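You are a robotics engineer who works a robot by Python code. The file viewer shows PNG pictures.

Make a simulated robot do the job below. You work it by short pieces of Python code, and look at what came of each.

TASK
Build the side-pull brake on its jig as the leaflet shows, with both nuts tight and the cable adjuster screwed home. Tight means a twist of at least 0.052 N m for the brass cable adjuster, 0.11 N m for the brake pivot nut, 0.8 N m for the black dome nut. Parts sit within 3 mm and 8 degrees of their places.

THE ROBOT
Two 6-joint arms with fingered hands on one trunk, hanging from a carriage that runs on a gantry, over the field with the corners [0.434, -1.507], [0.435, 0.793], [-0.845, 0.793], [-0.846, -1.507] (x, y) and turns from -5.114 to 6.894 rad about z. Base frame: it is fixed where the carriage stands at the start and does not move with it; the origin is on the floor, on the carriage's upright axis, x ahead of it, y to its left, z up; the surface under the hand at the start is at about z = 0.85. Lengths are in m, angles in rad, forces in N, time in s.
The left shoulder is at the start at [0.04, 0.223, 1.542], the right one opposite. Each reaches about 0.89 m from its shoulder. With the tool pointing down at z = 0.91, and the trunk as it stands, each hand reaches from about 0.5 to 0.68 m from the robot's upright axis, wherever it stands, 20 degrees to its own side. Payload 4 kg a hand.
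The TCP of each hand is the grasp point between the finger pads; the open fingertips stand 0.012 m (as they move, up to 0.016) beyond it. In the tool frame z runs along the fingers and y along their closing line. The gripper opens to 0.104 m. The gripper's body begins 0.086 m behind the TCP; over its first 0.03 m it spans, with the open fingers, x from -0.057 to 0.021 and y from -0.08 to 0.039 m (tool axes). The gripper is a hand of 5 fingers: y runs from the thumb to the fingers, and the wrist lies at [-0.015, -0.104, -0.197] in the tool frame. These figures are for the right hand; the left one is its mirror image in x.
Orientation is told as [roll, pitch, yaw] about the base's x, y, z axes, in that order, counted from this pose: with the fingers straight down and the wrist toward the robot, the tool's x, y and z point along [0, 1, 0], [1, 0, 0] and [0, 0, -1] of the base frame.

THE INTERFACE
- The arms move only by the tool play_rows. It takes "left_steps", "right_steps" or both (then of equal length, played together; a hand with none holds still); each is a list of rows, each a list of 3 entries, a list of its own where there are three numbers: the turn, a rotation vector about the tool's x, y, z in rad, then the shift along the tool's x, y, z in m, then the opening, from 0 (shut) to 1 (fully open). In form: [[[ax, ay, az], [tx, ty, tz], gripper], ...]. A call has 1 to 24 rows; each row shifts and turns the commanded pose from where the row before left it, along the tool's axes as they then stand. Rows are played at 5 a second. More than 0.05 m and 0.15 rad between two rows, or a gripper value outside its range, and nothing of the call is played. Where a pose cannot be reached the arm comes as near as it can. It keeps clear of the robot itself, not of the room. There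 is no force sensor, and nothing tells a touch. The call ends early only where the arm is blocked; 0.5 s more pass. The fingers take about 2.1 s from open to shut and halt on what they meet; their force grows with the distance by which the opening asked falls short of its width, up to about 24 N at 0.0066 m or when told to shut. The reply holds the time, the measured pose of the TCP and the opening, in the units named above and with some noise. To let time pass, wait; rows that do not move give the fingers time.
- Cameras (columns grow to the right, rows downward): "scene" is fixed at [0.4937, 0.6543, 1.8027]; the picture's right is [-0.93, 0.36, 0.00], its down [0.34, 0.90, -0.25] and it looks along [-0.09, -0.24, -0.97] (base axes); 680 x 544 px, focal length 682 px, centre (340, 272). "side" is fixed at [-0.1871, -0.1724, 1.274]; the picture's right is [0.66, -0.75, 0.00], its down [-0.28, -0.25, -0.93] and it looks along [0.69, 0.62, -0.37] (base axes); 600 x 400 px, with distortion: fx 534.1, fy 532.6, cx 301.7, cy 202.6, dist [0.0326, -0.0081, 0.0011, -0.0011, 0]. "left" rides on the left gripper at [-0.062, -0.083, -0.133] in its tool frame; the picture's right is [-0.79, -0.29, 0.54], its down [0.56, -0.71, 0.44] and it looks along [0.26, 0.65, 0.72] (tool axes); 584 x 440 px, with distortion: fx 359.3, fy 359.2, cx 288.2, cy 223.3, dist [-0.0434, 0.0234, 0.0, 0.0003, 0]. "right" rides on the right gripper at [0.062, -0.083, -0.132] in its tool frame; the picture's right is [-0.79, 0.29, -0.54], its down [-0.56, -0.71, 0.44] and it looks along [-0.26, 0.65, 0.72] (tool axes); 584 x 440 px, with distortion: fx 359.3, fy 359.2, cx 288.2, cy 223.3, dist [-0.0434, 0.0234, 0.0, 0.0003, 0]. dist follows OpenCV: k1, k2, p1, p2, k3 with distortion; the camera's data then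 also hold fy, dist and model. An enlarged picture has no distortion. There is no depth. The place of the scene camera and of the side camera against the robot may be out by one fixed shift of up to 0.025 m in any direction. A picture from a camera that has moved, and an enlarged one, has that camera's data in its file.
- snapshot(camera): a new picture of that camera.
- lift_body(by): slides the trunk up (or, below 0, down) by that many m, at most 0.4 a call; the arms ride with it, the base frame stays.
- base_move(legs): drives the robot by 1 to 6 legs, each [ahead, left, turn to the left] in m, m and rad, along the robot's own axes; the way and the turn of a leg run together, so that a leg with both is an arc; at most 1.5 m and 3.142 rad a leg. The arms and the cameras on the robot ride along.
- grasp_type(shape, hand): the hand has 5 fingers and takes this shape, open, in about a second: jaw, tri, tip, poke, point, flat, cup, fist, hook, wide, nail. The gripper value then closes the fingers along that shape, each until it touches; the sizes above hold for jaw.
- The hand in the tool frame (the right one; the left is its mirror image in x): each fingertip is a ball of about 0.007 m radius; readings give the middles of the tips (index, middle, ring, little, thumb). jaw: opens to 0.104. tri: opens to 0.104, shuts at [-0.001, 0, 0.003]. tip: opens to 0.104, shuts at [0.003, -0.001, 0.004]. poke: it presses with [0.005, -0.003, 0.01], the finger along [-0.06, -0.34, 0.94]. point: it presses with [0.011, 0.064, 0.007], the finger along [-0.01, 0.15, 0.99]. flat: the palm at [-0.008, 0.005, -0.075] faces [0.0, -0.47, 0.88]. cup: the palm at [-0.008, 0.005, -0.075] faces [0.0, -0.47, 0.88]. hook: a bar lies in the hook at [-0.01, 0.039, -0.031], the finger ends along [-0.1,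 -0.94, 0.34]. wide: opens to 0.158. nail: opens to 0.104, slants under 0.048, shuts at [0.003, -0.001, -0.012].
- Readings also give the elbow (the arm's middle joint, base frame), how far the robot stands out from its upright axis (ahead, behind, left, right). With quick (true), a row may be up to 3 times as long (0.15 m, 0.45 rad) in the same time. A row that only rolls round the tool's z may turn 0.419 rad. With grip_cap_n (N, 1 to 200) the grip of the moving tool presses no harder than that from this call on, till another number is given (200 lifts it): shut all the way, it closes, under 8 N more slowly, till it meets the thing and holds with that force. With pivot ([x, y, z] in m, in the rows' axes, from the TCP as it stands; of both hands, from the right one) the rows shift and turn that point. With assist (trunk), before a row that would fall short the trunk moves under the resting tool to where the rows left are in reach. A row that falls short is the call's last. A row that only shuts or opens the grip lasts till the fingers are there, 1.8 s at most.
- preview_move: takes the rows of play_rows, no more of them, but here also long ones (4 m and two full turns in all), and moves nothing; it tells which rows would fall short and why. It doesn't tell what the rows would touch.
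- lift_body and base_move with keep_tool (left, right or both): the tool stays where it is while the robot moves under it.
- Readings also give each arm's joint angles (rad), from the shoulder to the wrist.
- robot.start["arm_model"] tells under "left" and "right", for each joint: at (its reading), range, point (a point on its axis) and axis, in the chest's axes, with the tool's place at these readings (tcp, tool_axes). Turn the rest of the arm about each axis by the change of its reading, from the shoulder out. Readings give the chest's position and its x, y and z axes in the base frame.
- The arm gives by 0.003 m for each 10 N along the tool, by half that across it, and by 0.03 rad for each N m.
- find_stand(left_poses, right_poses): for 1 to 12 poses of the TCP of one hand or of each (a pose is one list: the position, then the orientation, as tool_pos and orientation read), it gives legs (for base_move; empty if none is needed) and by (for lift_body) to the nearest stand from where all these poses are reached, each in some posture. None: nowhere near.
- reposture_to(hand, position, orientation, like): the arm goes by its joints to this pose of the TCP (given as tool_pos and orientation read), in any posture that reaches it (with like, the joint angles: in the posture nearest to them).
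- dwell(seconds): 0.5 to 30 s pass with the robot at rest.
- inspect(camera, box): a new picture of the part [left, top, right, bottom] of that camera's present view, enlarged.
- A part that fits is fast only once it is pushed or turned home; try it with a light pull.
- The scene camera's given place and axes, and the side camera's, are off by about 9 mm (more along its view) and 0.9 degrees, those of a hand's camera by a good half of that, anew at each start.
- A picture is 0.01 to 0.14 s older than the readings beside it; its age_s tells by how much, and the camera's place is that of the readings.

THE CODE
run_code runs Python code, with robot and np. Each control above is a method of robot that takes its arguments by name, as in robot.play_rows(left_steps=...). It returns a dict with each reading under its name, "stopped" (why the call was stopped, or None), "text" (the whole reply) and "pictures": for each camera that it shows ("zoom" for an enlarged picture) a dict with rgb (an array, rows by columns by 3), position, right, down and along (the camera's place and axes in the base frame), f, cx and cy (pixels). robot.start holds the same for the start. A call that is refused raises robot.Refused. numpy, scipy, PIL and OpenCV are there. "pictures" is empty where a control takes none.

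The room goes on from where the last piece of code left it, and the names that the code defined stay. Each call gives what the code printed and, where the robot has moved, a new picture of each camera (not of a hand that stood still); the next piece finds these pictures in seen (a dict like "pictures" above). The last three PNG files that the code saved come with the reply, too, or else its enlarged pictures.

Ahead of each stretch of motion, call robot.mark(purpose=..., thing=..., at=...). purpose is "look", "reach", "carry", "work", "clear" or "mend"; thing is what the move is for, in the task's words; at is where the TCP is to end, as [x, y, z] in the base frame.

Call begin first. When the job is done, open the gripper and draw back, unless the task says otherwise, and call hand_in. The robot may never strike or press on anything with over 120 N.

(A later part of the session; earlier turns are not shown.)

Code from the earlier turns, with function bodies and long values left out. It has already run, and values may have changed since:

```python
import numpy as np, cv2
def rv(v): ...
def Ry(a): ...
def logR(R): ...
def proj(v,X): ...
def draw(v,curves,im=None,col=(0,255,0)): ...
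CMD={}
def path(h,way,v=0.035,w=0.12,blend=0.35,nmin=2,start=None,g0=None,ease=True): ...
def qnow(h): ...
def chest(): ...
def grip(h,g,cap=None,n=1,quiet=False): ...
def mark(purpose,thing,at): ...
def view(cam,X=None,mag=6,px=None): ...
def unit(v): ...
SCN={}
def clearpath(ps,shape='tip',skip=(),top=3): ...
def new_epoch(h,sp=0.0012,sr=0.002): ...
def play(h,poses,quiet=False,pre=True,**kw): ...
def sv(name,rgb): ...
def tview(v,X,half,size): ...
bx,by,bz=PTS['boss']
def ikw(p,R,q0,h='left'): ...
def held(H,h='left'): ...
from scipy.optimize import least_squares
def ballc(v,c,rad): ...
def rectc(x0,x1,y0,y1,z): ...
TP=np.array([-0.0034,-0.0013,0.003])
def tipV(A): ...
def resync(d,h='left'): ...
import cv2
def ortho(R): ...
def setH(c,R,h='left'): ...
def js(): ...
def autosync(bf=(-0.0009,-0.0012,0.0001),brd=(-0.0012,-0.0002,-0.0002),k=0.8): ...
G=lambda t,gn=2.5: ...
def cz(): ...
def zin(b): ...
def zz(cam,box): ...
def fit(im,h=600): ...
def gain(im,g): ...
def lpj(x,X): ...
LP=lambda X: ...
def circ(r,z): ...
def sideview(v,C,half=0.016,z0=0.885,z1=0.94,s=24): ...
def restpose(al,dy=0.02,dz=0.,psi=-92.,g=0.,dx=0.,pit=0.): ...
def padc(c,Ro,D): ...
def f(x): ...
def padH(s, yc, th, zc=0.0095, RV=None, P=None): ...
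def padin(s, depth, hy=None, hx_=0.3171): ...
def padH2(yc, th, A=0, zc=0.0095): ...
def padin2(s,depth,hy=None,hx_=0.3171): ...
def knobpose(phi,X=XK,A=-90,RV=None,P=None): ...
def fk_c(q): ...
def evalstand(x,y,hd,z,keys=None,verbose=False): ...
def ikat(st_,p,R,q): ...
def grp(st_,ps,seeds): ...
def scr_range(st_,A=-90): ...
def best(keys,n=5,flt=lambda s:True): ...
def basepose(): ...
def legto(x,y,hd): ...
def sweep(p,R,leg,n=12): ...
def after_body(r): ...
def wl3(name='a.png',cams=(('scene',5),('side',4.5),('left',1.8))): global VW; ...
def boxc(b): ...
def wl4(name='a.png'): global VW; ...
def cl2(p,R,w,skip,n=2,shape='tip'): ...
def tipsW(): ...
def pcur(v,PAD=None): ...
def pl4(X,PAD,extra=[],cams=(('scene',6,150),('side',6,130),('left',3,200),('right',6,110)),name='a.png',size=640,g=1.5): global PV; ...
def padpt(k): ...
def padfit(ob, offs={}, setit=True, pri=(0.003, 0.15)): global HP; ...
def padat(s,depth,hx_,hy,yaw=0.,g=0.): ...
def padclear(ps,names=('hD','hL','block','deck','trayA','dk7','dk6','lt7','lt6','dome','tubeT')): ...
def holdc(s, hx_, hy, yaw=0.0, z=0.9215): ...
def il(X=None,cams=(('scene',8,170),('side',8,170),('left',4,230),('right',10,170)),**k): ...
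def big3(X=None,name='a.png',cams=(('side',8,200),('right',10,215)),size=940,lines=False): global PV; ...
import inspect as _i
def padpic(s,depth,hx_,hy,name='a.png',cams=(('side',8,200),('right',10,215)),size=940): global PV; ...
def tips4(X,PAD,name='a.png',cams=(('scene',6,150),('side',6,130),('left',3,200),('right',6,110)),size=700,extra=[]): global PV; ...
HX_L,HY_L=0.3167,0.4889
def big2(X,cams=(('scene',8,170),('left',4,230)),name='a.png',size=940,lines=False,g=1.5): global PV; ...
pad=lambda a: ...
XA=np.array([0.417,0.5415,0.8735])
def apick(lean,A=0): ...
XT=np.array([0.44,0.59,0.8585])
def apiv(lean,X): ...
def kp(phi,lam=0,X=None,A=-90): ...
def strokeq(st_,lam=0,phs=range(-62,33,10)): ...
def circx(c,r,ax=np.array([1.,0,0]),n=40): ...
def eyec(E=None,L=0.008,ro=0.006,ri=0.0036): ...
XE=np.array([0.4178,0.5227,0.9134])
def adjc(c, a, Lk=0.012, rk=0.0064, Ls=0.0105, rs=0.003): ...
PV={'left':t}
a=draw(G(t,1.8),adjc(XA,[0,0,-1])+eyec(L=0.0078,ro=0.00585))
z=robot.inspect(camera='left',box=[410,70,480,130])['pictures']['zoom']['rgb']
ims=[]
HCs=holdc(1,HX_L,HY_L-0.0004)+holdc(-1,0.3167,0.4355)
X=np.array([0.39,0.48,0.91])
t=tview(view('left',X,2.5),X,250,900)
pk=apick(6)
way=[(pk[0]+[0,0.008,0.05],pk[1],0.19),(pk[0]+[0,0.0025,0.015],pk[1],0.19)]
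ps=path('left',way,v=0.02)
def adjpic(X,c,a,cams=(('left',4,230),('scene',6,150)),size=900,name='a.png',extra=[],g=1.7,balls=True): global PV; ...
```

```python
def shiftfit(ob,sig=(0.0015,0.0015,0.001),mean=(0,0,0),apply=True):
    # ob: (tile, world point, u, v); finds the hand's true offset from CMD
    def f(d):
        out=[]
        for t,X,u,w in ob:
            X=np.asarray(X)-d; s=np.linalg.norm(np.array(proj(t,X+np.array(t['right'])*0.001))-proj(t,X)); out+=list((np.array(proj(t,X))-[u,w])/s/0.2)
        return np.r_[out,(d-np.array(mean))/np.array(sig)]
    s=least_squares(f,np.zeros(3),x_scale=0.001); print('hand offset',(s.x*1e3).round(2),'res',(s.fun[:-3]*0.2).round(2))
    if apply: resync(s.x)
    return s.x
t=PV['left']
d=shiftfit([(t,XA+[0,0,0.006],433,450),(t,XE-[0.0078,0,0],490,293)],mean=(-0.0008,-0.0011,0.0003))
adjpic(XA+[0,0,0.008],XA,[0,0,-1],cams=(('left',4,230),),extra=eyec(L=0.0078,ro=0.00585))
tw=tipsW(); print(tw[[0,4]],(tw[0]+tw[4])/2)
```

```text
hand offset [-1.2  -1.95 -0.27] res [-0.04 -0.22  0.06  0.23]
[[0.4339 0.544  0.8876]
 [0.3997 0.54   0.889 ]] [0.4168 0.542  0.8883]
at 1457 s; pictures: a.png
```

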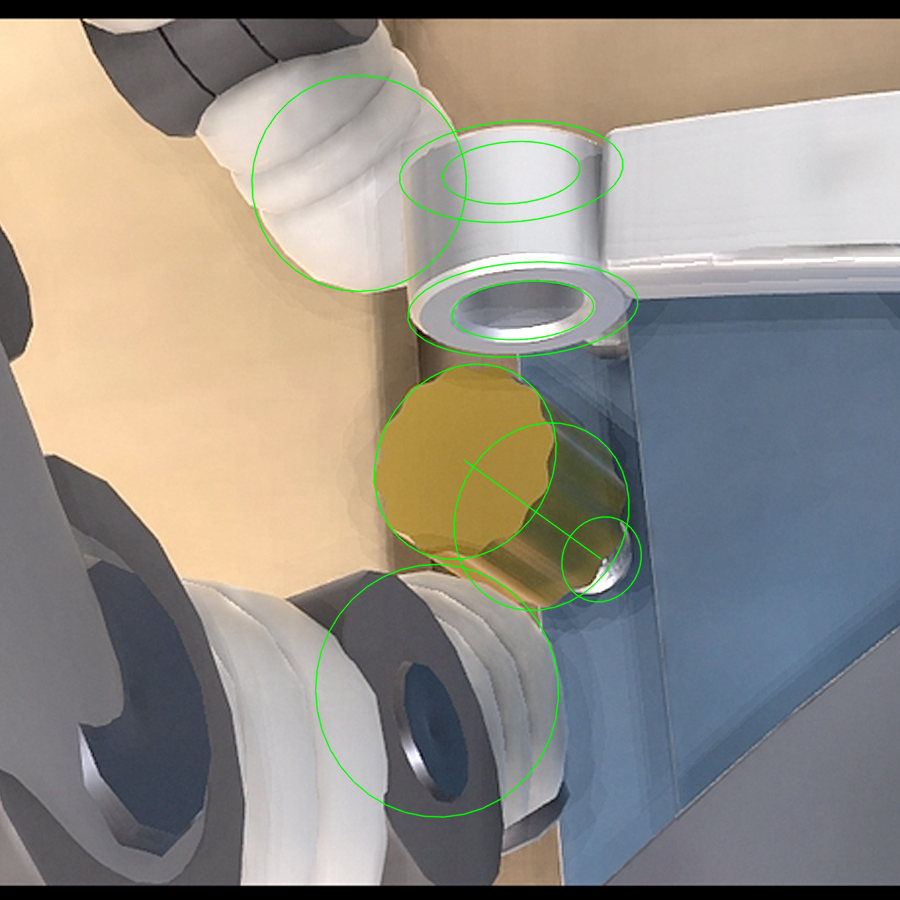

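```python
tgt=pk[0]+[-0.0005,0.0001,0.0006]
ps=path('left',[(tgt,pk[1],0.155)],v=0.006)
r=play('left',ps)
adjpic(XA+[0,0,0.004],XA,[0,0,-1],cams=(('left',4,230),),extra=eyec(L=0.0078,ro=0.00585),g=2.2)
tw=tipsW(); print(tw[[0,4]],(tw[0]+tw[4])/2)
```

```text
left759 t 1458.2 cmd [0.4168 0.5455 0.8767] rpy [-5.6  1.8 16.5] w 0.0155 | read-cmd [-0.4  0.6  2.1] fk-cmd [1.6 0.7 1.4] rot [ 3.  2. -4.] 
[[0.4322 0.5419 0.8738]
 [0.4022 0.5399 0.874 ]] [0.4172 0.5409 0.8739]
at 1458 s; pictures: scene, left, side, a.png
```

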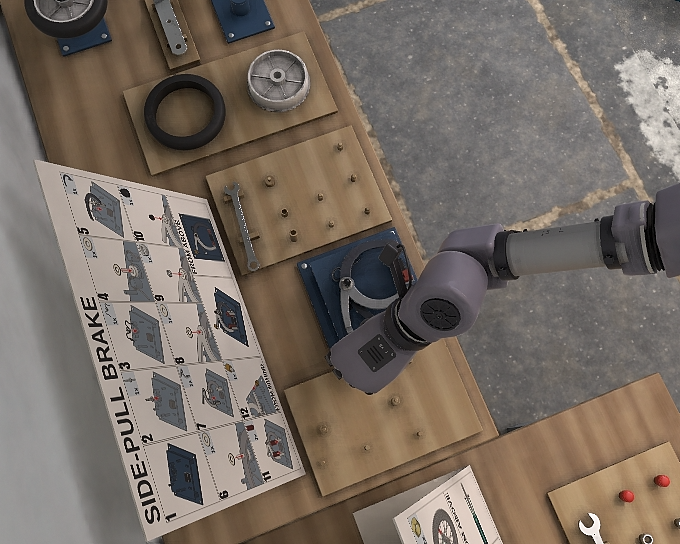

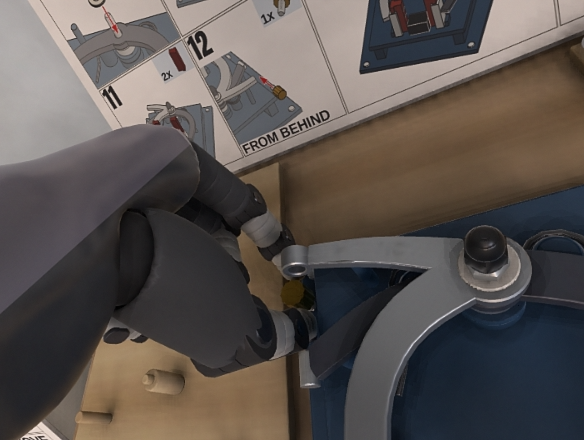

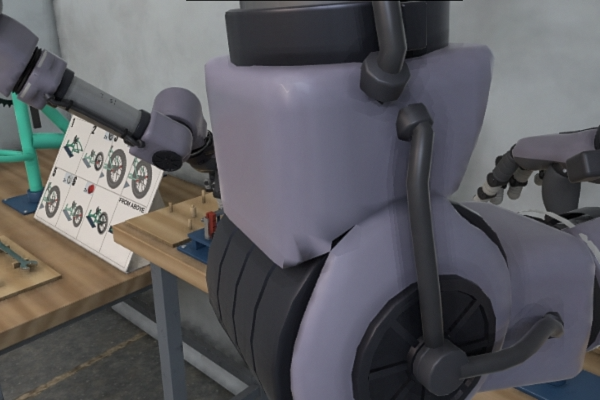

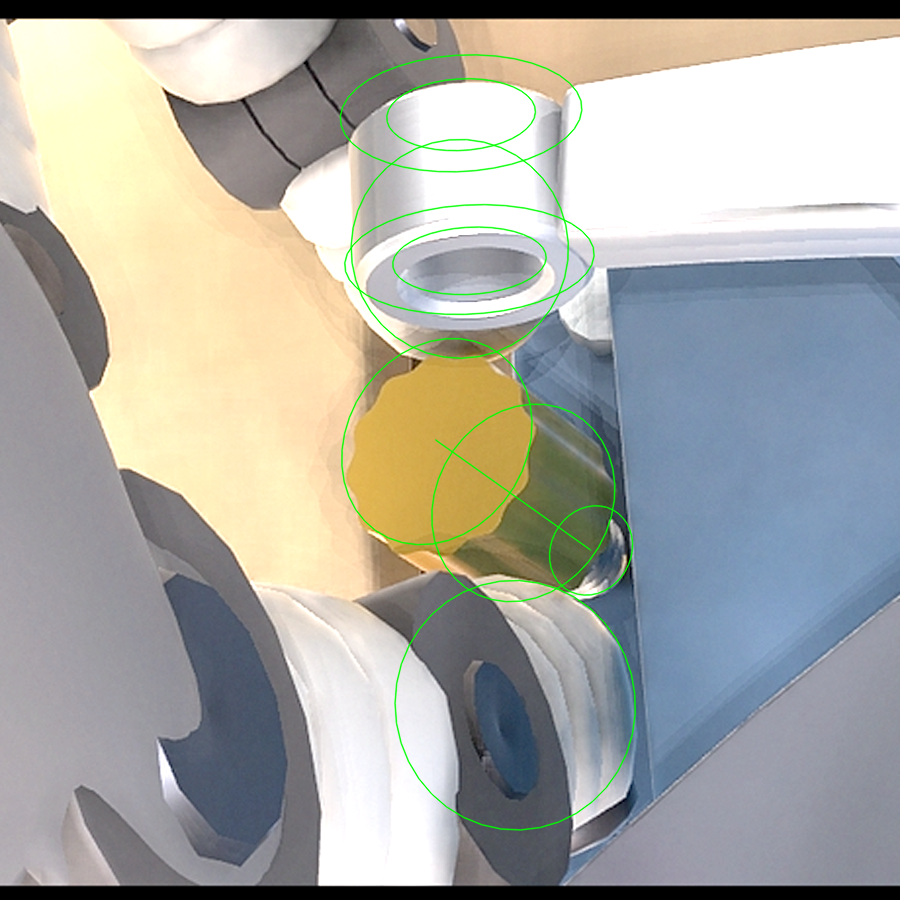

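```python
t=PV['left']
d=shiftfit([(t,XA+[0,0,0.006],440,453),(t,XE-[0.0078,0,0],475,279)],sig=(0.001,0.001,0.0007),mean=(0.0008,0.0003,0.0008))
tw=tipsW(); m=(tw[0]+tw[4])/2; print(m)
p0,Rc=CMD['left']; dd=np.array([XA[0]+0.0002-m[0],XA[1]-m[1],0]); print(dd*1e3)
r=play('left',[(p0+dd,Rc,0.155),(p0+dd,Rc,0.155)])
r=grip('left',0.0,cap=7)
adjpic(XA+[0,0,0.004],XA,[0,0,-1],cams=(('left',4,230),),extra=eyec(L=0.0078,ro=0.00585),g=2.2)
tw=tipsW(); print(tw[[0,4]],(tw[0]+tw[4])/2)
```

```text
hand offset [ 0.63 -0.04  0.69] res [-0.    0.01  0.02 -0.  ]
[0.4178 0.5408 0.8746]
[-0.611  0.654  0.   ]
left760 t 1458.8 cmd [0.4168 0.5461 0.8774] rpy [-5.6  1.8 16.5] w 0.0168 | read-cmd [-0.7 -0.   0.4] fk-cmd [-0.2  0.7  0.2] rot [ 3.  2. -4.] 
left761 t 1460.1 cmd [0.4168 0.5461 0.8774] rpy [-5.6  1.8 16.5] w 0.0087 | read-cmd [-0.7 -0.   0.3] fk-cmd [-0.2  0.7  0.2] rot [ 3.  2. -4.] 
[[0.4286 0.5435 0.8739]
 [0.4065 0.5441 0.8746]] [0.4176 0.5438 0.8742]
at 1460 s; pictures: scene, left, side, a.png
```

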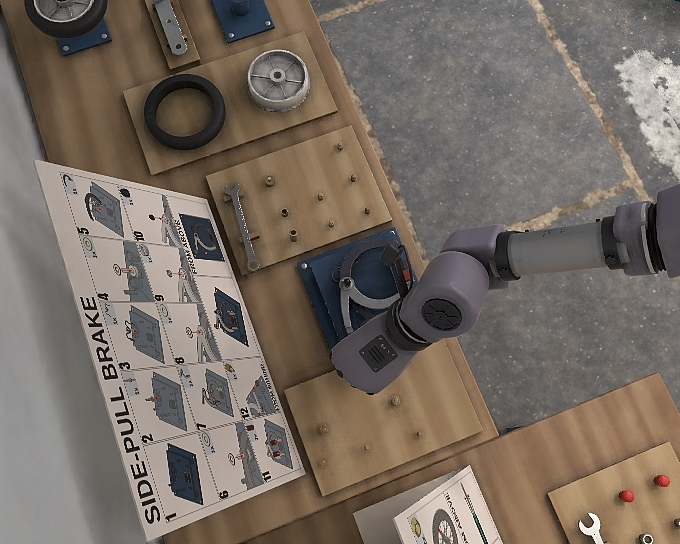

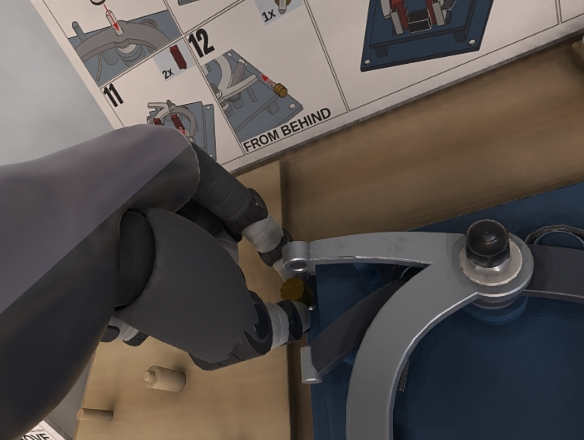

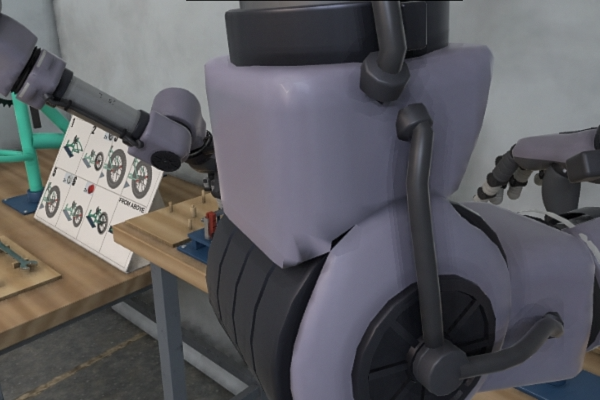

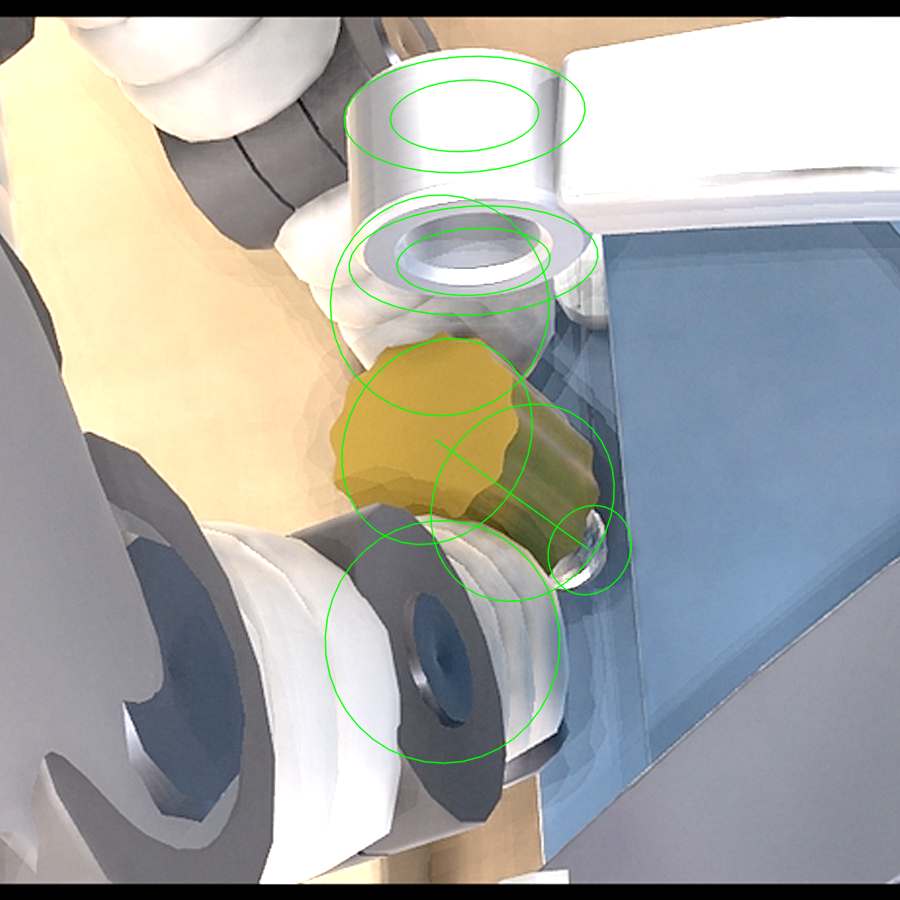

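```python
p0,Rc=CMD['left']
HA=setH(XA+[0.0003,0.0006,0],np.array([[1.,0,0],[0,-1,0],[0,0,-1]]))   # object z = toward the shank's tip
ps=path('left',[(p0+[0,0.001,0.006],Rc,0),(p0+[0.004,0.022,0.028],Rc,0)],v=0.01)
mark('carry','cable adjuster',XT+[0,0,0.02])
r=play('left',ps)
c,Ro=held(HA)
adjpic(c,c,Ro[:,2],cams=(('left',4,230),('right',10,150)),g=2.0)
tw=tipsW(); print(tw[[0,4]],(tw[0]+tw[4])/2,c)
```

```text
left762 t 1461.8 cmd [0.4208 0.5681 0.9054] rpy [-5.6  1.9 16.4] w 0.0093 | read-cmd [-1.4 -0.3 -0.2] fk-cmd [0.5 1.1 0.1] rot [ 2.  4. -6.] 
[[0.4313 0.5645 0.9023]
 [0.4105 0.5661 0.9026]] [0.4209 0.5653 0.9024] [0.4213 0.5641 0.9015]
at 1462 s; pictures: scene, left, side, a.png
```

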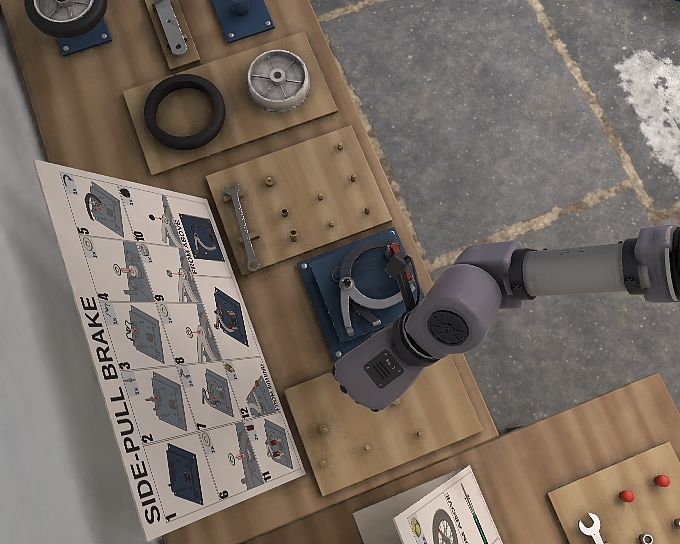

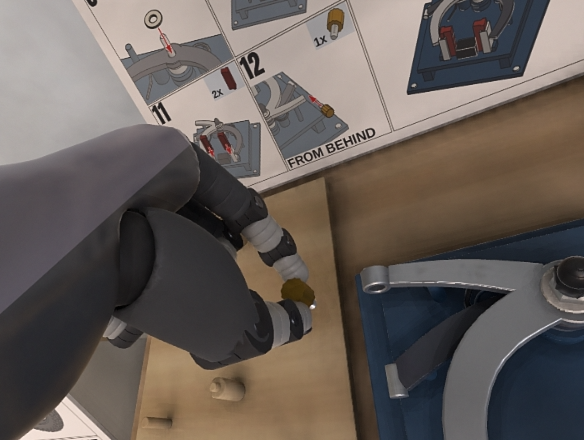

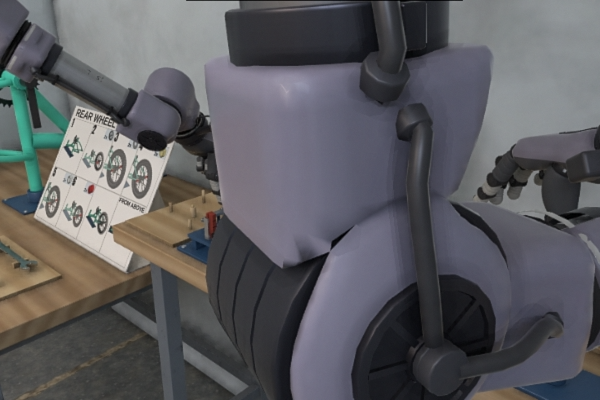

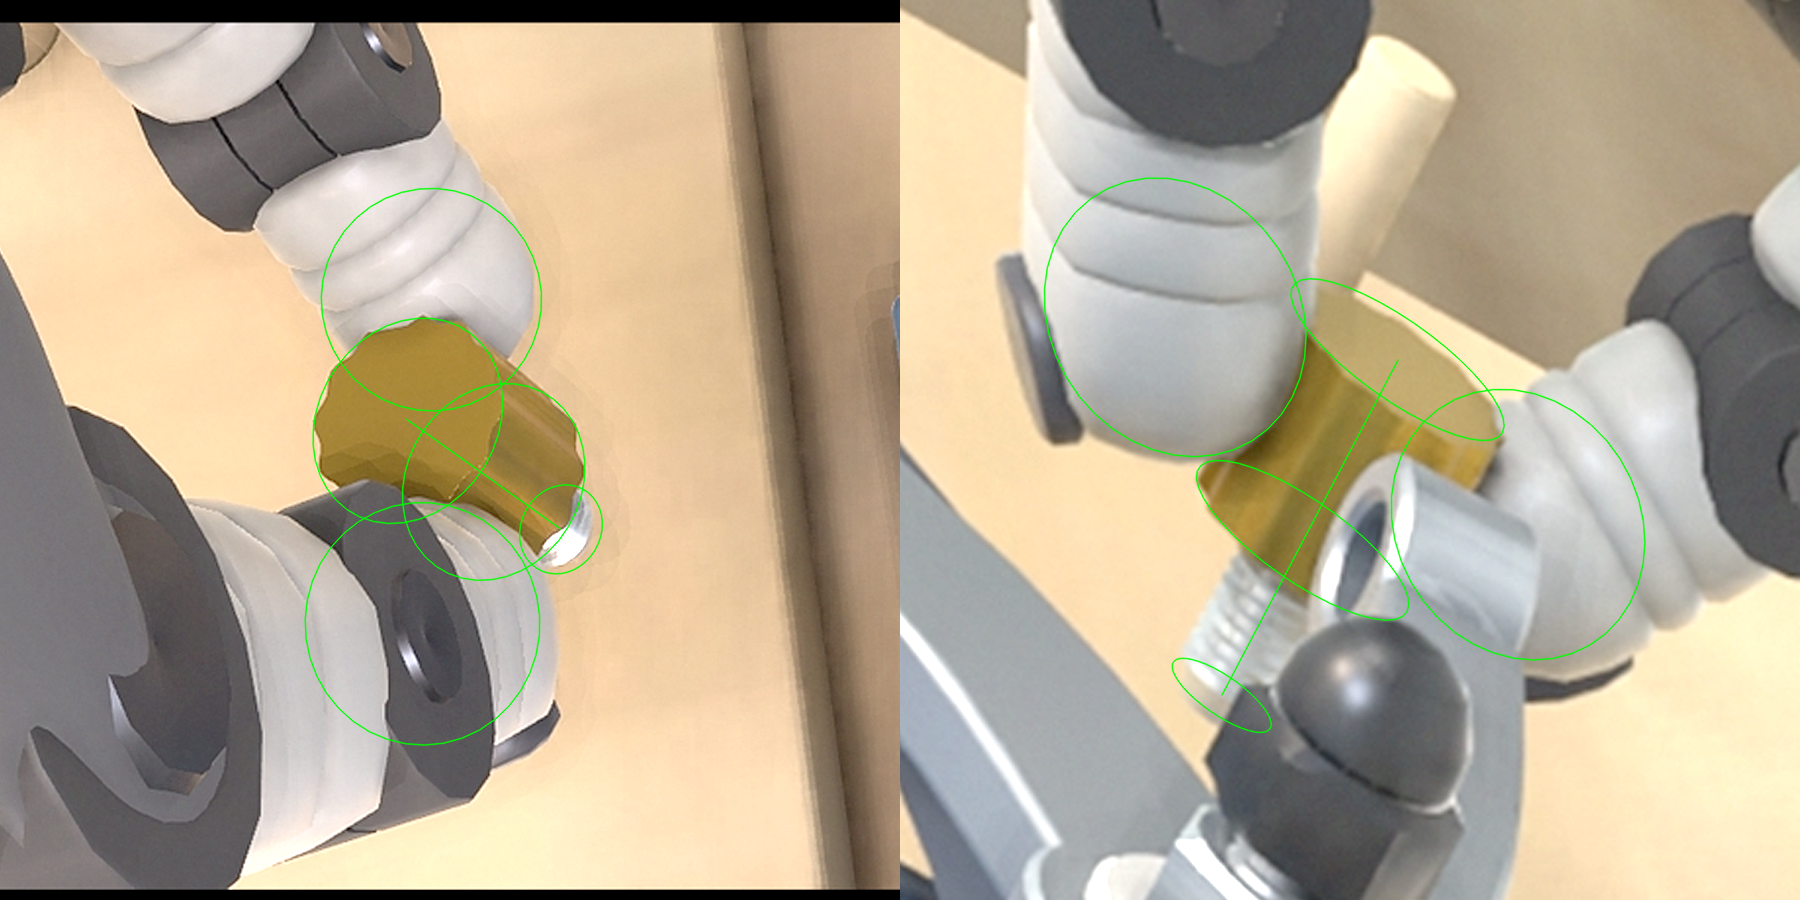

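```python
p0,Rc=CMD['left']; BM=Rc.T@(np.array([0.421,0.5651,0.9024])-p0); print(BM,TP)
SCN.pop('adj',None)
b=basepose(); S3=(b[0],b[1],b[2],1.4992); print(S3, chest()[0])
S3=(chest()[0][0],chest()[0][1],b[2],1.4992)
for lam in (0,8,15): qs,m=strokeq(S3,lam); print(lam,m,None if qs is None else np.abs(np.diff(qs,axis=0)).max())
TT=np.array([0.418,0.588,0.8585])
def pvp(t,lam,dx=0,dz=0):
    tr=np.radians(t); Lp=0.0168
    X=TT+[Lp*np.sin(tr)+0.001*np.cos(tr)+dx,0,Lp*np.cos(tr)+0.0027*np.sin(tr)-0.001*np.sin(tr)+dz]
    R=Ry(np.radians(lam))@tipV(-87); return X-R@BM,R,0
s0=pvp(20,26,dz=0.002)
mid=ortho(Rc@rv(0.5*logR(Rc.T@s0[1])))
way=[(np.array([0.423,0.582,0.905]),mid,0),(s0[0]+[0,0,0.008],s0[1],0),s0]
ps=path('left',way,v=0.012,w=0.11); print(len(ps),clearpath(ps,'tip',top=5))
q=qnow('left')
for p,R,g in ps: q=ikw(p,R,q); print(q.round(2))
pv2=[pvp(t,l,dx) for t,l,dx in ((20,26,0),(32,18,0.001),(44,8,0.002),(56,-3,0.003),(67,-14,0.004))]
print(clearpath(pv2,'tip',top=6))
for p,R,g in pv2: q=ikw(p,R,q); print(q.round(2),(p+R@BM).round(4))
```

```text
[-0.0027 -0.0006  0.0033] [-0.0034 -0.0013  0.003 ]
(np.float64(0.0077), np.float64(0.1896), np.float64(-0.387), 1.4992) [0.0099 0.195  1.4992]
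0 0.2630067325034962 0.4162147274217769
8 0.2791142767753897 0.34648504839184824
15 0.2965974257130979 0.3654803246569719
17 [(9.6, 'thumb', 'trayB', 16), (10.4, 'index', 'trayB', 16), (17.6, 'thumb', 'table', 16), (18.4, 'index', 'table', 16), (28.0, 'index', 'eye', 15)]
[-0.73  0.65  1.69 -0.12 -0.51  1.32]
[-0.74  0.68  1.69 -0.02 -0.46  1.21]
[-0.75  0.73  1.68  0.15 -0.41  1.03]
[-0.75  0.78  1.69  0.36 -0.37  0.8 ]
[-0.75  0.83  1.69  0.61 -0.36  0.55]
[-0.73  0.89  1.68  0.89 -0.37  0.26]
[-0.71  0.94  1.65  1.17 -0.4  -0.03]
[-0.66  0.97  1.61  1.41 -0.48 -0.3 ]
[-0.6   0.97  1.54  1.56 -0.59 -0.53]
[-0.52  0.96  1.47  1.64 -0.71 -0.7 ]
[-0.44  0.93  1.39  1.67 -0.85 -0.83]
[-0.35  0.9   1.31  1.66 -0.99 -0.95]
[-0.26  0.87  1.22  1.63 -1.12 -1.06]
[-0.17  0.83  1.12  1.58 -1.25 -1.17]
[-0.07  0.79  1.02  1.51 -1.37 -1.28]
[-0.01  0.76  0.95  1.47 -1.41 -1.34]
[ 0.01  0.75  0.92  1.45 -1.42 -1.36]
[(-0.9, 'index', 'trayB', 4), (-0.6, 'thumb', 'trayB', 4), (7.1, 'index', 'table', 4), (7.4, 'thumb', 'table', 4), (19.4, 'index', 'eye', 4), (22.6, 'index', 'deck', 4)]
[ 0.02  0.75  0.9   1.45 -1.42 -1.37] [0.4247 0.588  0.8749]
[-0.13  0.8   1.08  1.56 -1.25 -1.38] [0.4288 0.588  0.8736]
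[-0.29  0.85  1.22  1.68 -1.02 -1.46] [0.4324 0.588  0.8718]
[-0.43  0.89  1.31  1.83 -0.79 -1.63] [0.4355 0.588  0.8693]
[-0.51  0.9   1.33  2.07 -0.62 -1.94] [0.4379 0.588  0.8666]
at 1462 s; pictures: none, as the robot has not moved
```

```python
mark('carry','cable adjuster',s0[0])
r=play('left',ps)
c,Ro=held(HA)
TB=[rectc(0.29,0.525,0.5595,0.708,0.8585)]
adjpic(c+Ro[:,2]*0.005,c,Ro[:,2],cams=(('left',4,230),('scene',8,170)),g=1.8,extra=TB)
print(c,Ro[:,2],c+Ro[:,2]*0.0165)
```

```text
left763 t 1465.6 cmd [0.4285 0.5884 0.8786] rpy [-24.7   8.5 -72. ] w 0.0094 | read-cmd [-1.4  0.5  0.4] fk-cmd [0.3 1.5 0.6] rot [-0.  1.  2.] 
[0.4235 0.5877 0.8764] [-0.3421  0.0055 -0.9396] [0.4178 0.5877 0.8609]
at 1466 s; pictures: scene, left, side, a.png
```

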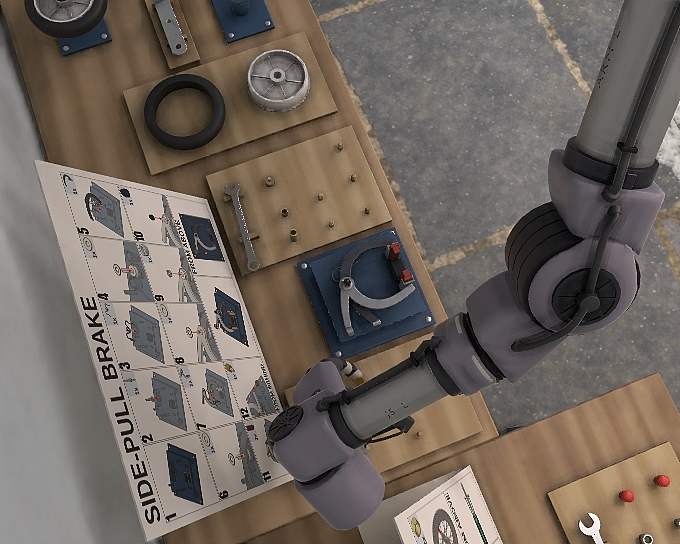

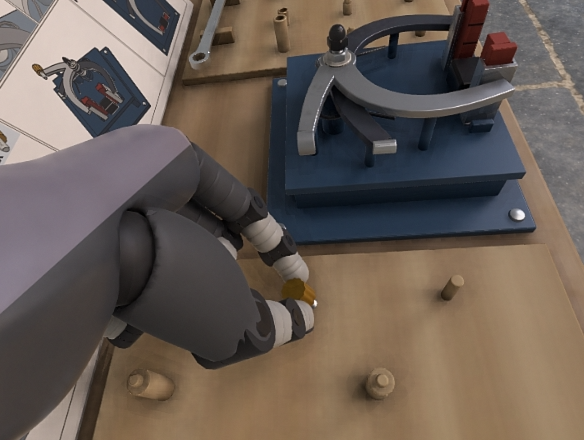

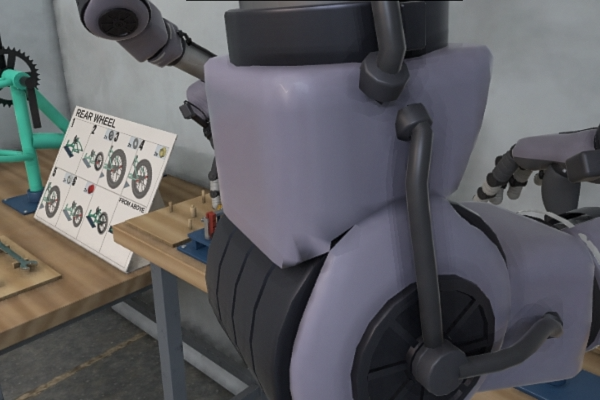

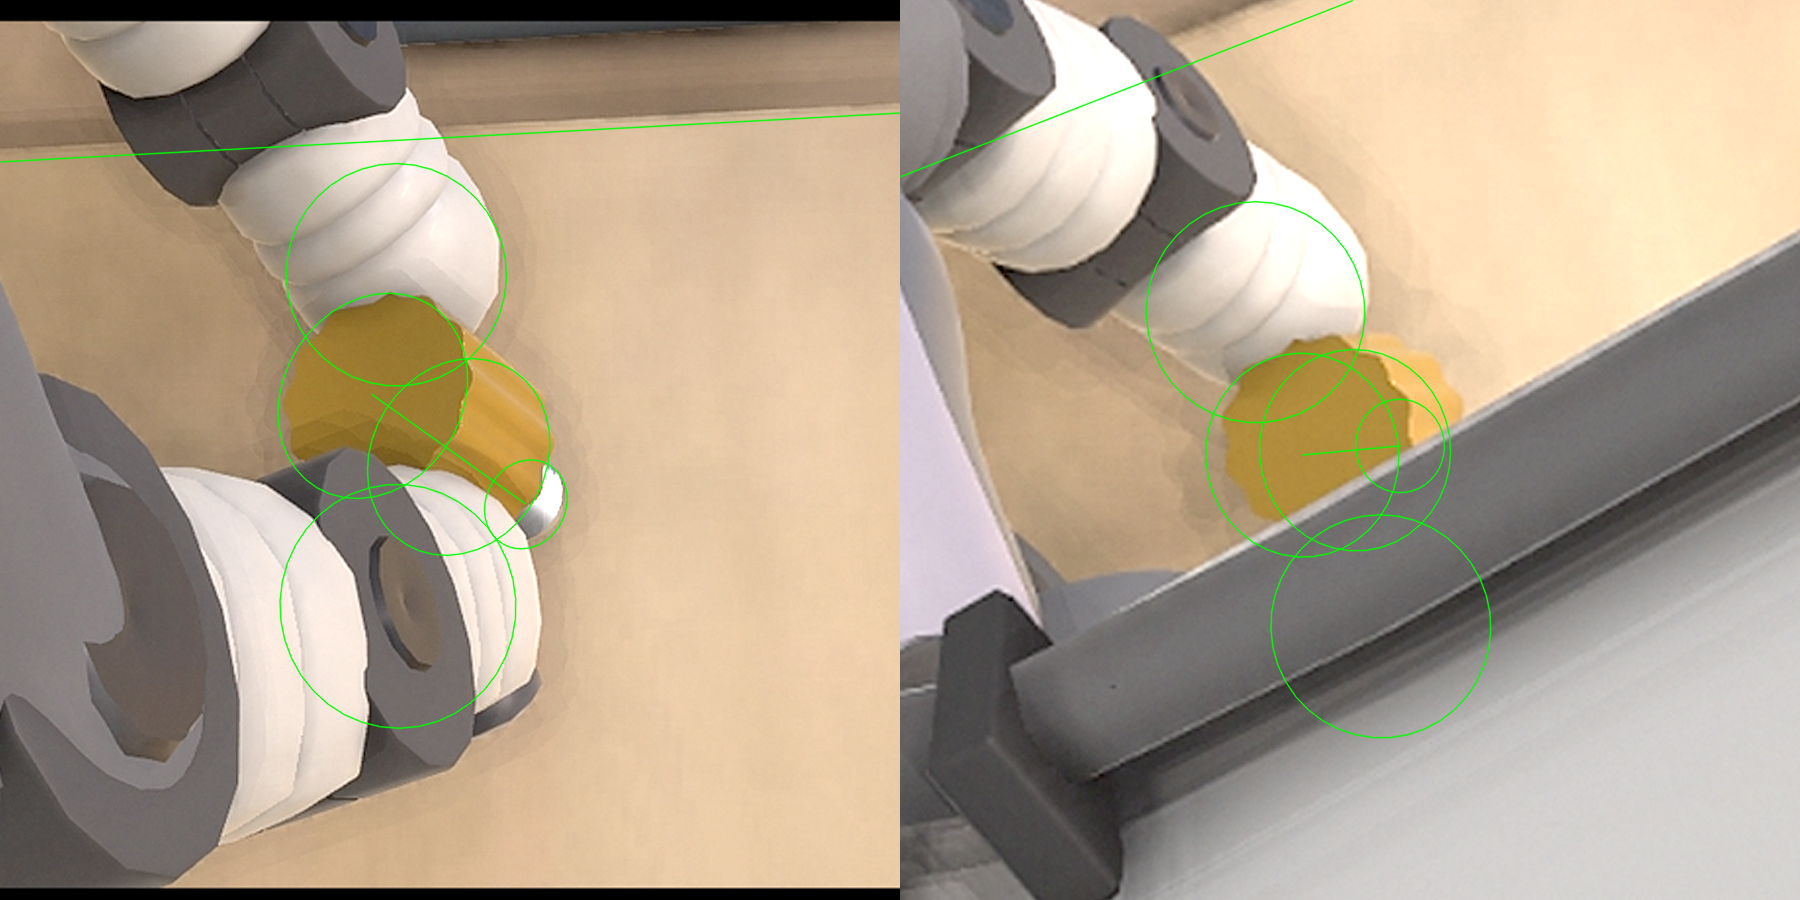

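```python
ps=path('left',pv2[:3],v=0.003,w=0.07)
mark('work','cable adjuster',pv2[-1][0])
r=play('left',ps)
def adj_theta(theta):
    # in-hand pose after pivoting by theta about the pinch axis
    ax=tipV(-87).T@np.array([0,1.,0]); Rr=rv(ax*np.radians(theta))
    return (BM+Rr@(HA0[0]-BM),Rr@HA0[1])
HA0=(HA[0].copy(),HA[1].copy())
H=adj_theta(42); c,Ro=held(H); print(c,Ro[:,2],c+Ro[:,2]*0.0165)
adjpic(c+Ro[:,2]*0.005,c,Ro[:,2],cams=(('left',4,230),('scene',8,170)),g=1.8,extra=TB)
```

```text
left764 t 1467.6 cmd [0.4355 0.5884 0.8746] rpy [ -7.6   2.6 -70.4] w 0.01 | read-cmd [-1.  -0.6 -0.1] fk-cmd [0.9 1.6 1.4] rot [-2.  1.  0.] 
[0.4311 0.5877 0.8718] [-0.6948  0.0055 -0.7192] [0.4196 0.5877 0.8599]
at 1468 s; pictures: scene, left, side, a.png
```

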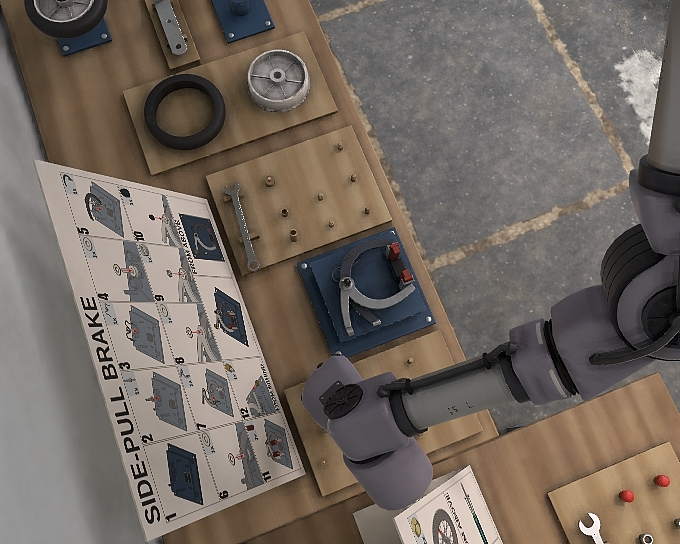

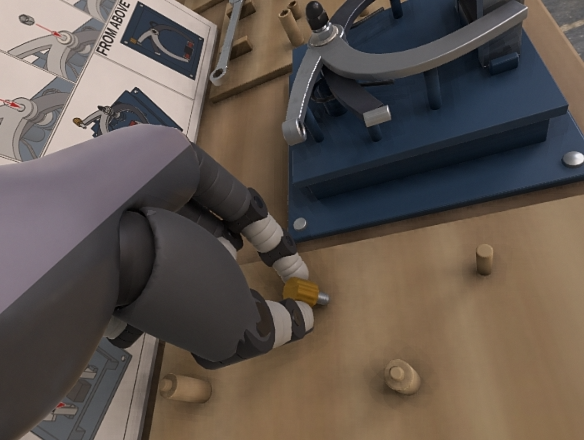

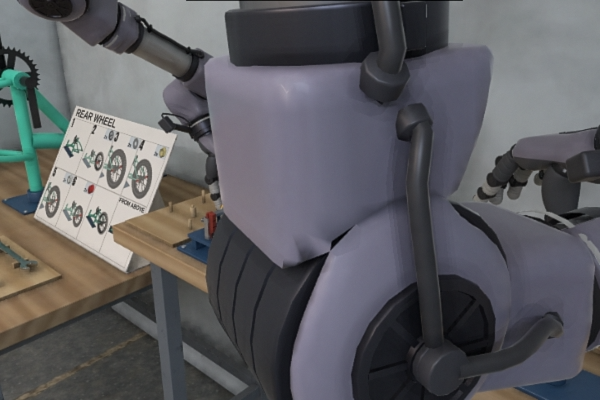

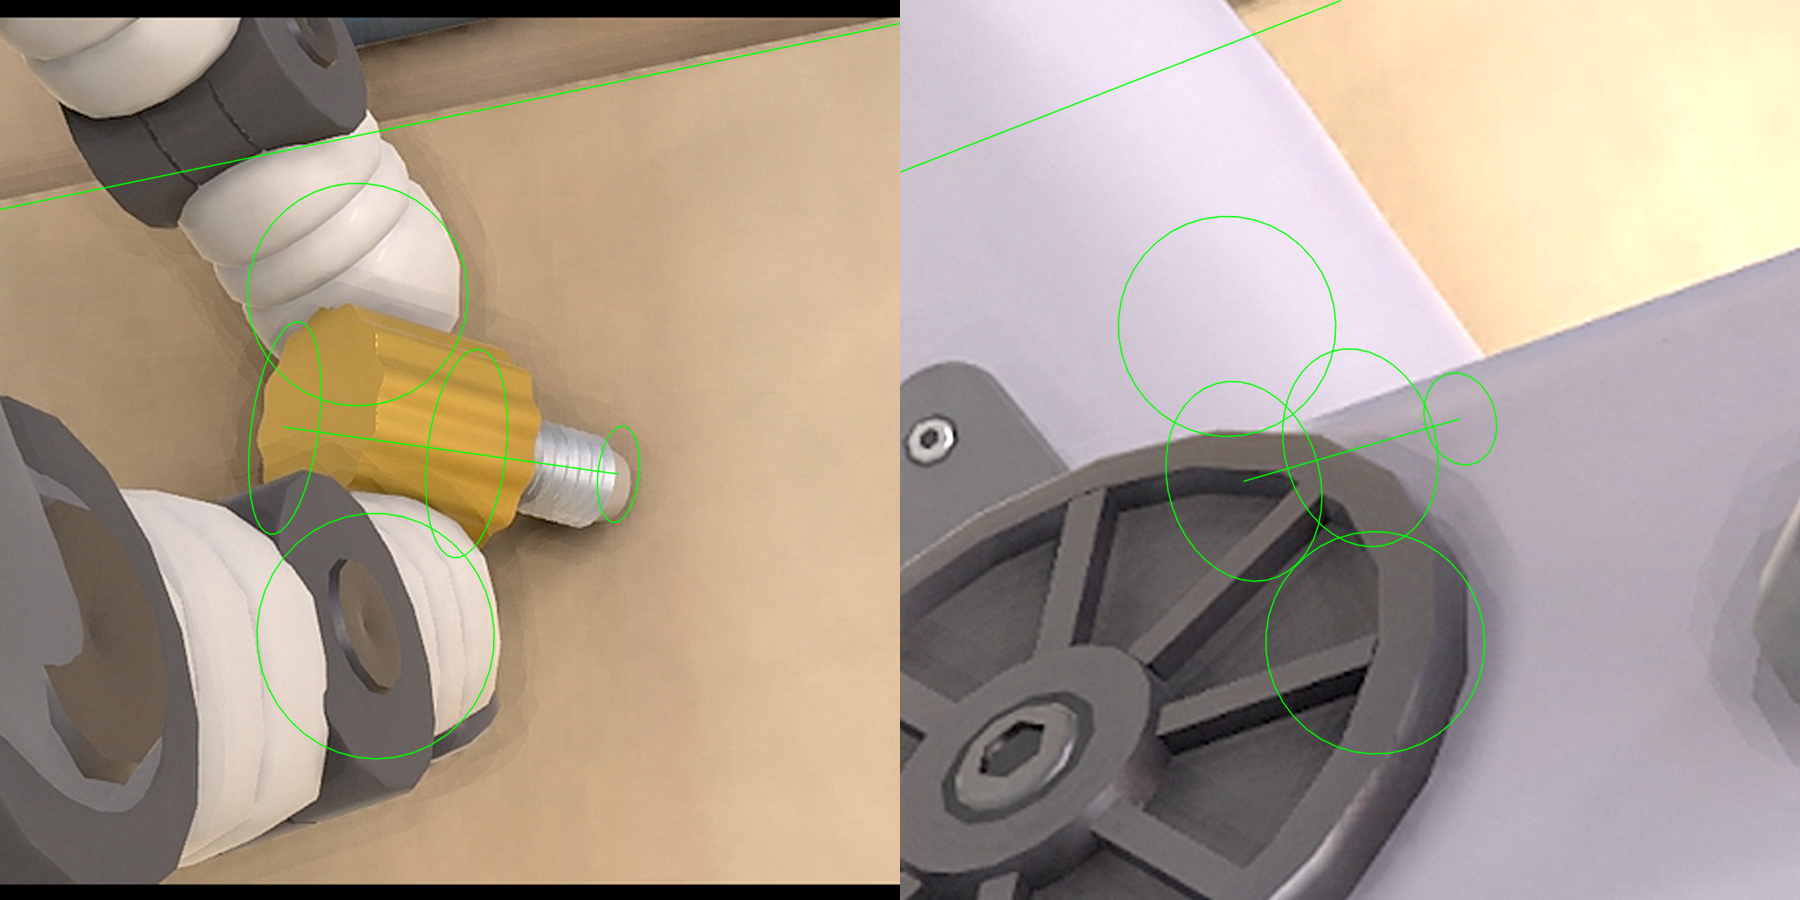

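```python
AD=dict(Lk=0.012,rk=0.0063,Ls=0.0108,rs=0.003,ch=0.001)
def adjcurves(c,a):
    Lk,rk,Ls,rs,ch=[AD[k] for k in ('Lk','rk','Ls','rs','ch')]
    return dict(rear=circx(c-a*Lk/2,rk,a,72),front=circx(c+a*Lk/2,rk,a,72),root=circx(c+a*Lk/2,rs,a,72),tipc=circx(c+a*(Lk/2+Ls-ch),rs,a,72),tip=circx(c+a*(Lk/2+Ls),rs-ch,a,72))
def adjc(c,a):
    a=unit(np.asarray(a,float)); C=adjcurves(c,a); return [C['rear'],C['front'],C['tipc'],C['tip'],np.array([c-a*AD['Lk']/2,c+a*(AD['Lk']/2+AD['Ls'])])]
def _pj(t,P): return np.array([proj(t,x) for x in P],np.float64)
def adjfit(ob,c0,a0,sig=(0.002,0.002,0.002),siga=0.3,offs={},extra=None):
    a0=unit(np.asarray(a0,float)); e1=unit(np.cross(a0,[0,1.,0.01])); e2=np.cross(a0,e1); fr=[k for k,v in offs.items() if np.isscalar(v)]
    def un(x): return c0+x[:3],unit(a0+x[3]*e1+x[4]*e2)
    def f(x):
        c,a=un(x); C=adjcurves(c,a); out=[]
        for cm in ob:
            t=PV[cm]; s=np.linalg.norm(np.array(proj(t,c+np.array(t['right'])*0.001))-proj(t,c)); Q={k:_pj(t,v) for k,v in C.items()}
            o=np.zeros(2)
            if cm in fr: o=x[5+2*fr.index(cm):7+2*fr.index(cm)]*s
            elif cm in offs: o=np.array(offs[cm],float)
            for lab,pts in ob[cm].items():
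                P={'k':np.vstack([Q['rear'],Q['front']]),'s':np.vstack([Q['root'],Q['tipc'],Q['tip']])}.get(lab,Q.get(lab))+o
                from scipy.spatial import ConvexHull
                E=ConvexHull(P,qhull_options='QJ').equations
                for u in pts: out.append((E[:,:2]@u+E[:,2]).max()/s/0.2)
        r_=np.r_[out,x[:3]/np.array(sig),x[3:5]/siga]
        if fr: r_=np.r_[r_,np.concatenate([x[5+2*i:7+2*i]/offs[k] for i,k in enumerate(fr)])]
        if extra: r_=np.r_[r_,extra(c,a)]
        f.n=len(out); return r_
    s=least_squares(f,np.zeros(5+2*len(fr)),x_scale=[.001]*3+[.03]*2+[1]*(2*len(fr)),diff_step=None,jac='3-point'); c,a=un(s.x)
    print('res',(s.fun[:f.n]*0.2).round(1),'c',c.round(4),'a',a.round(3),'shift',(s.x[:3]*1e3).round(1),s.x[5:].round(1))
    return c,a
ob={'left':{'rear':[(258,437),(280,350),(345,304),(378,335),(383,385),(376,435),(263,480)],'front':[(512,352),(532,380),(541,420),(532,465),(512,520)],'k':[(420,322),(470,338)],'s':[(560,423),(598,433),(545,520),(580,528),(631,485)]}}
c1,a1=adjfit(ob,c,Ro[:,2],sig=(0.003,0.0007,0.003))
p0,Rc=CMD['left']; bm=p0+Rc@BM; print('pinch',bm,'tilt',np.degrees(np.arctan2(-a1[0],-a1[2])),'along',(bm-c1)@a1*1e3,'perp',((bm-c1)-((bm-c1)@a1)*a1)*1e3,'tip z',min(v[:,2].min() for v in adjcurves(c1,a1).values()))
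tw=tipsW(); print(tw[[0,4]])
sv('a.png',draw(G(PV['left'],1.8),adjc(c1,a1)))
```

```text
res [ 0.   0.  -0.1  0.   0.   0.2  0.1  0.1 -0.1 -0.  -0.3  0.   0.1  0.1 -0.   0.   0.1  0.   0.2] c [0.4288 0.5877 0.8733] a [-0.476  0.011 -0.879] shift [-2.3  0.1  1.5] []
pinch [0.4324 0.588  0.8718] tilt 28.45343136977051 along -0.3332018822838463 perp [ 3.4295  0.2652 -1.8551] tip z 0.8576054704741118
[[0.4323 0.5777 0.8716]
 [0.4309 0.5999 0.8725]]
at 1468 s; pictures: a.png
```

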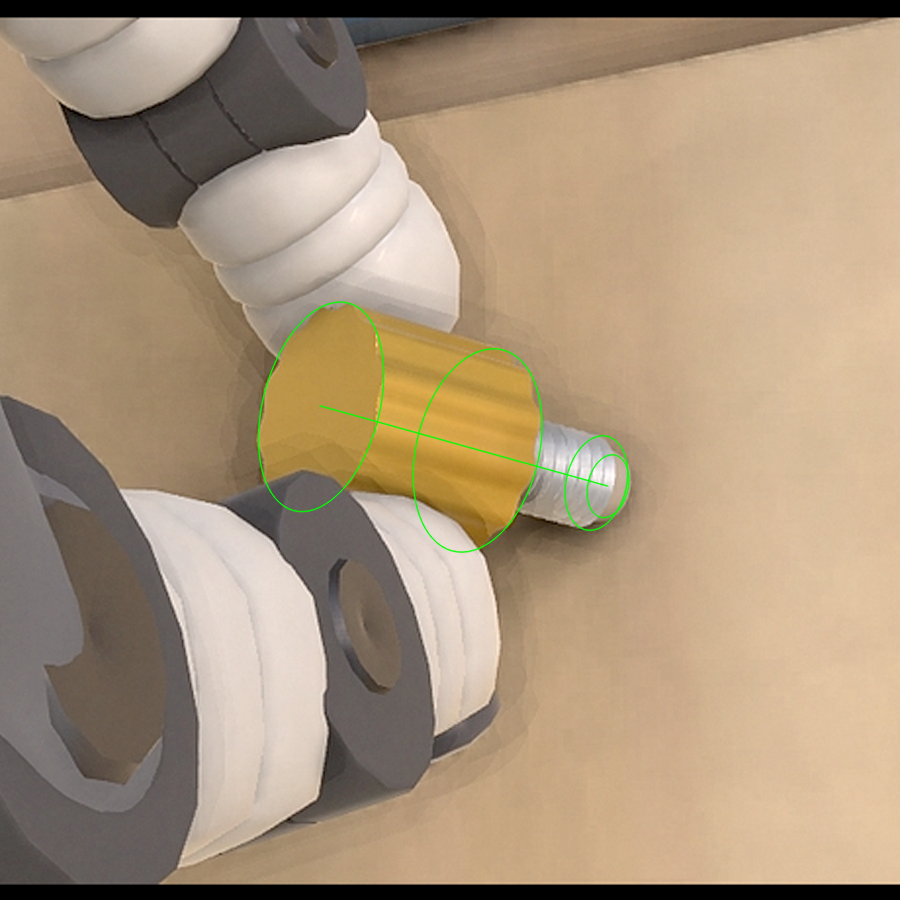

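```python
p0,Rc=CMD['left']
mark('work','cable adjuster',p0+[0.002,0,0])
r=play('left',[(p0+[0.001,0,0.0003],Rc,0.14),(p0+[0.002,0,0.0003],Rc,0.14),(p0+[0.003,0,0.0003],Rc,0.14),(p0+[0.003,0,0.0003],Rc,0.14)],grip_cap_n=200)
cL=np.array([0.437,0.588,0.8648])
adjpic(cL+[-0.004,0,0.002],cL,[-1,0,0],cams=(('left',4,230),),g=1.8,extra=TB)
```

```text
left765 t 1468.9 cmd [0.4385 0.5884 0.8749] rpy [ -7.6   2.6 -70.4] w 0.0151 | read-cmd [-0.5  0.8  1.4] fk-cmd [0.9 1.9 0.6] rot [-2.  1.  0.]
at 1469 s; pictures: scene, left, side, a.png
```

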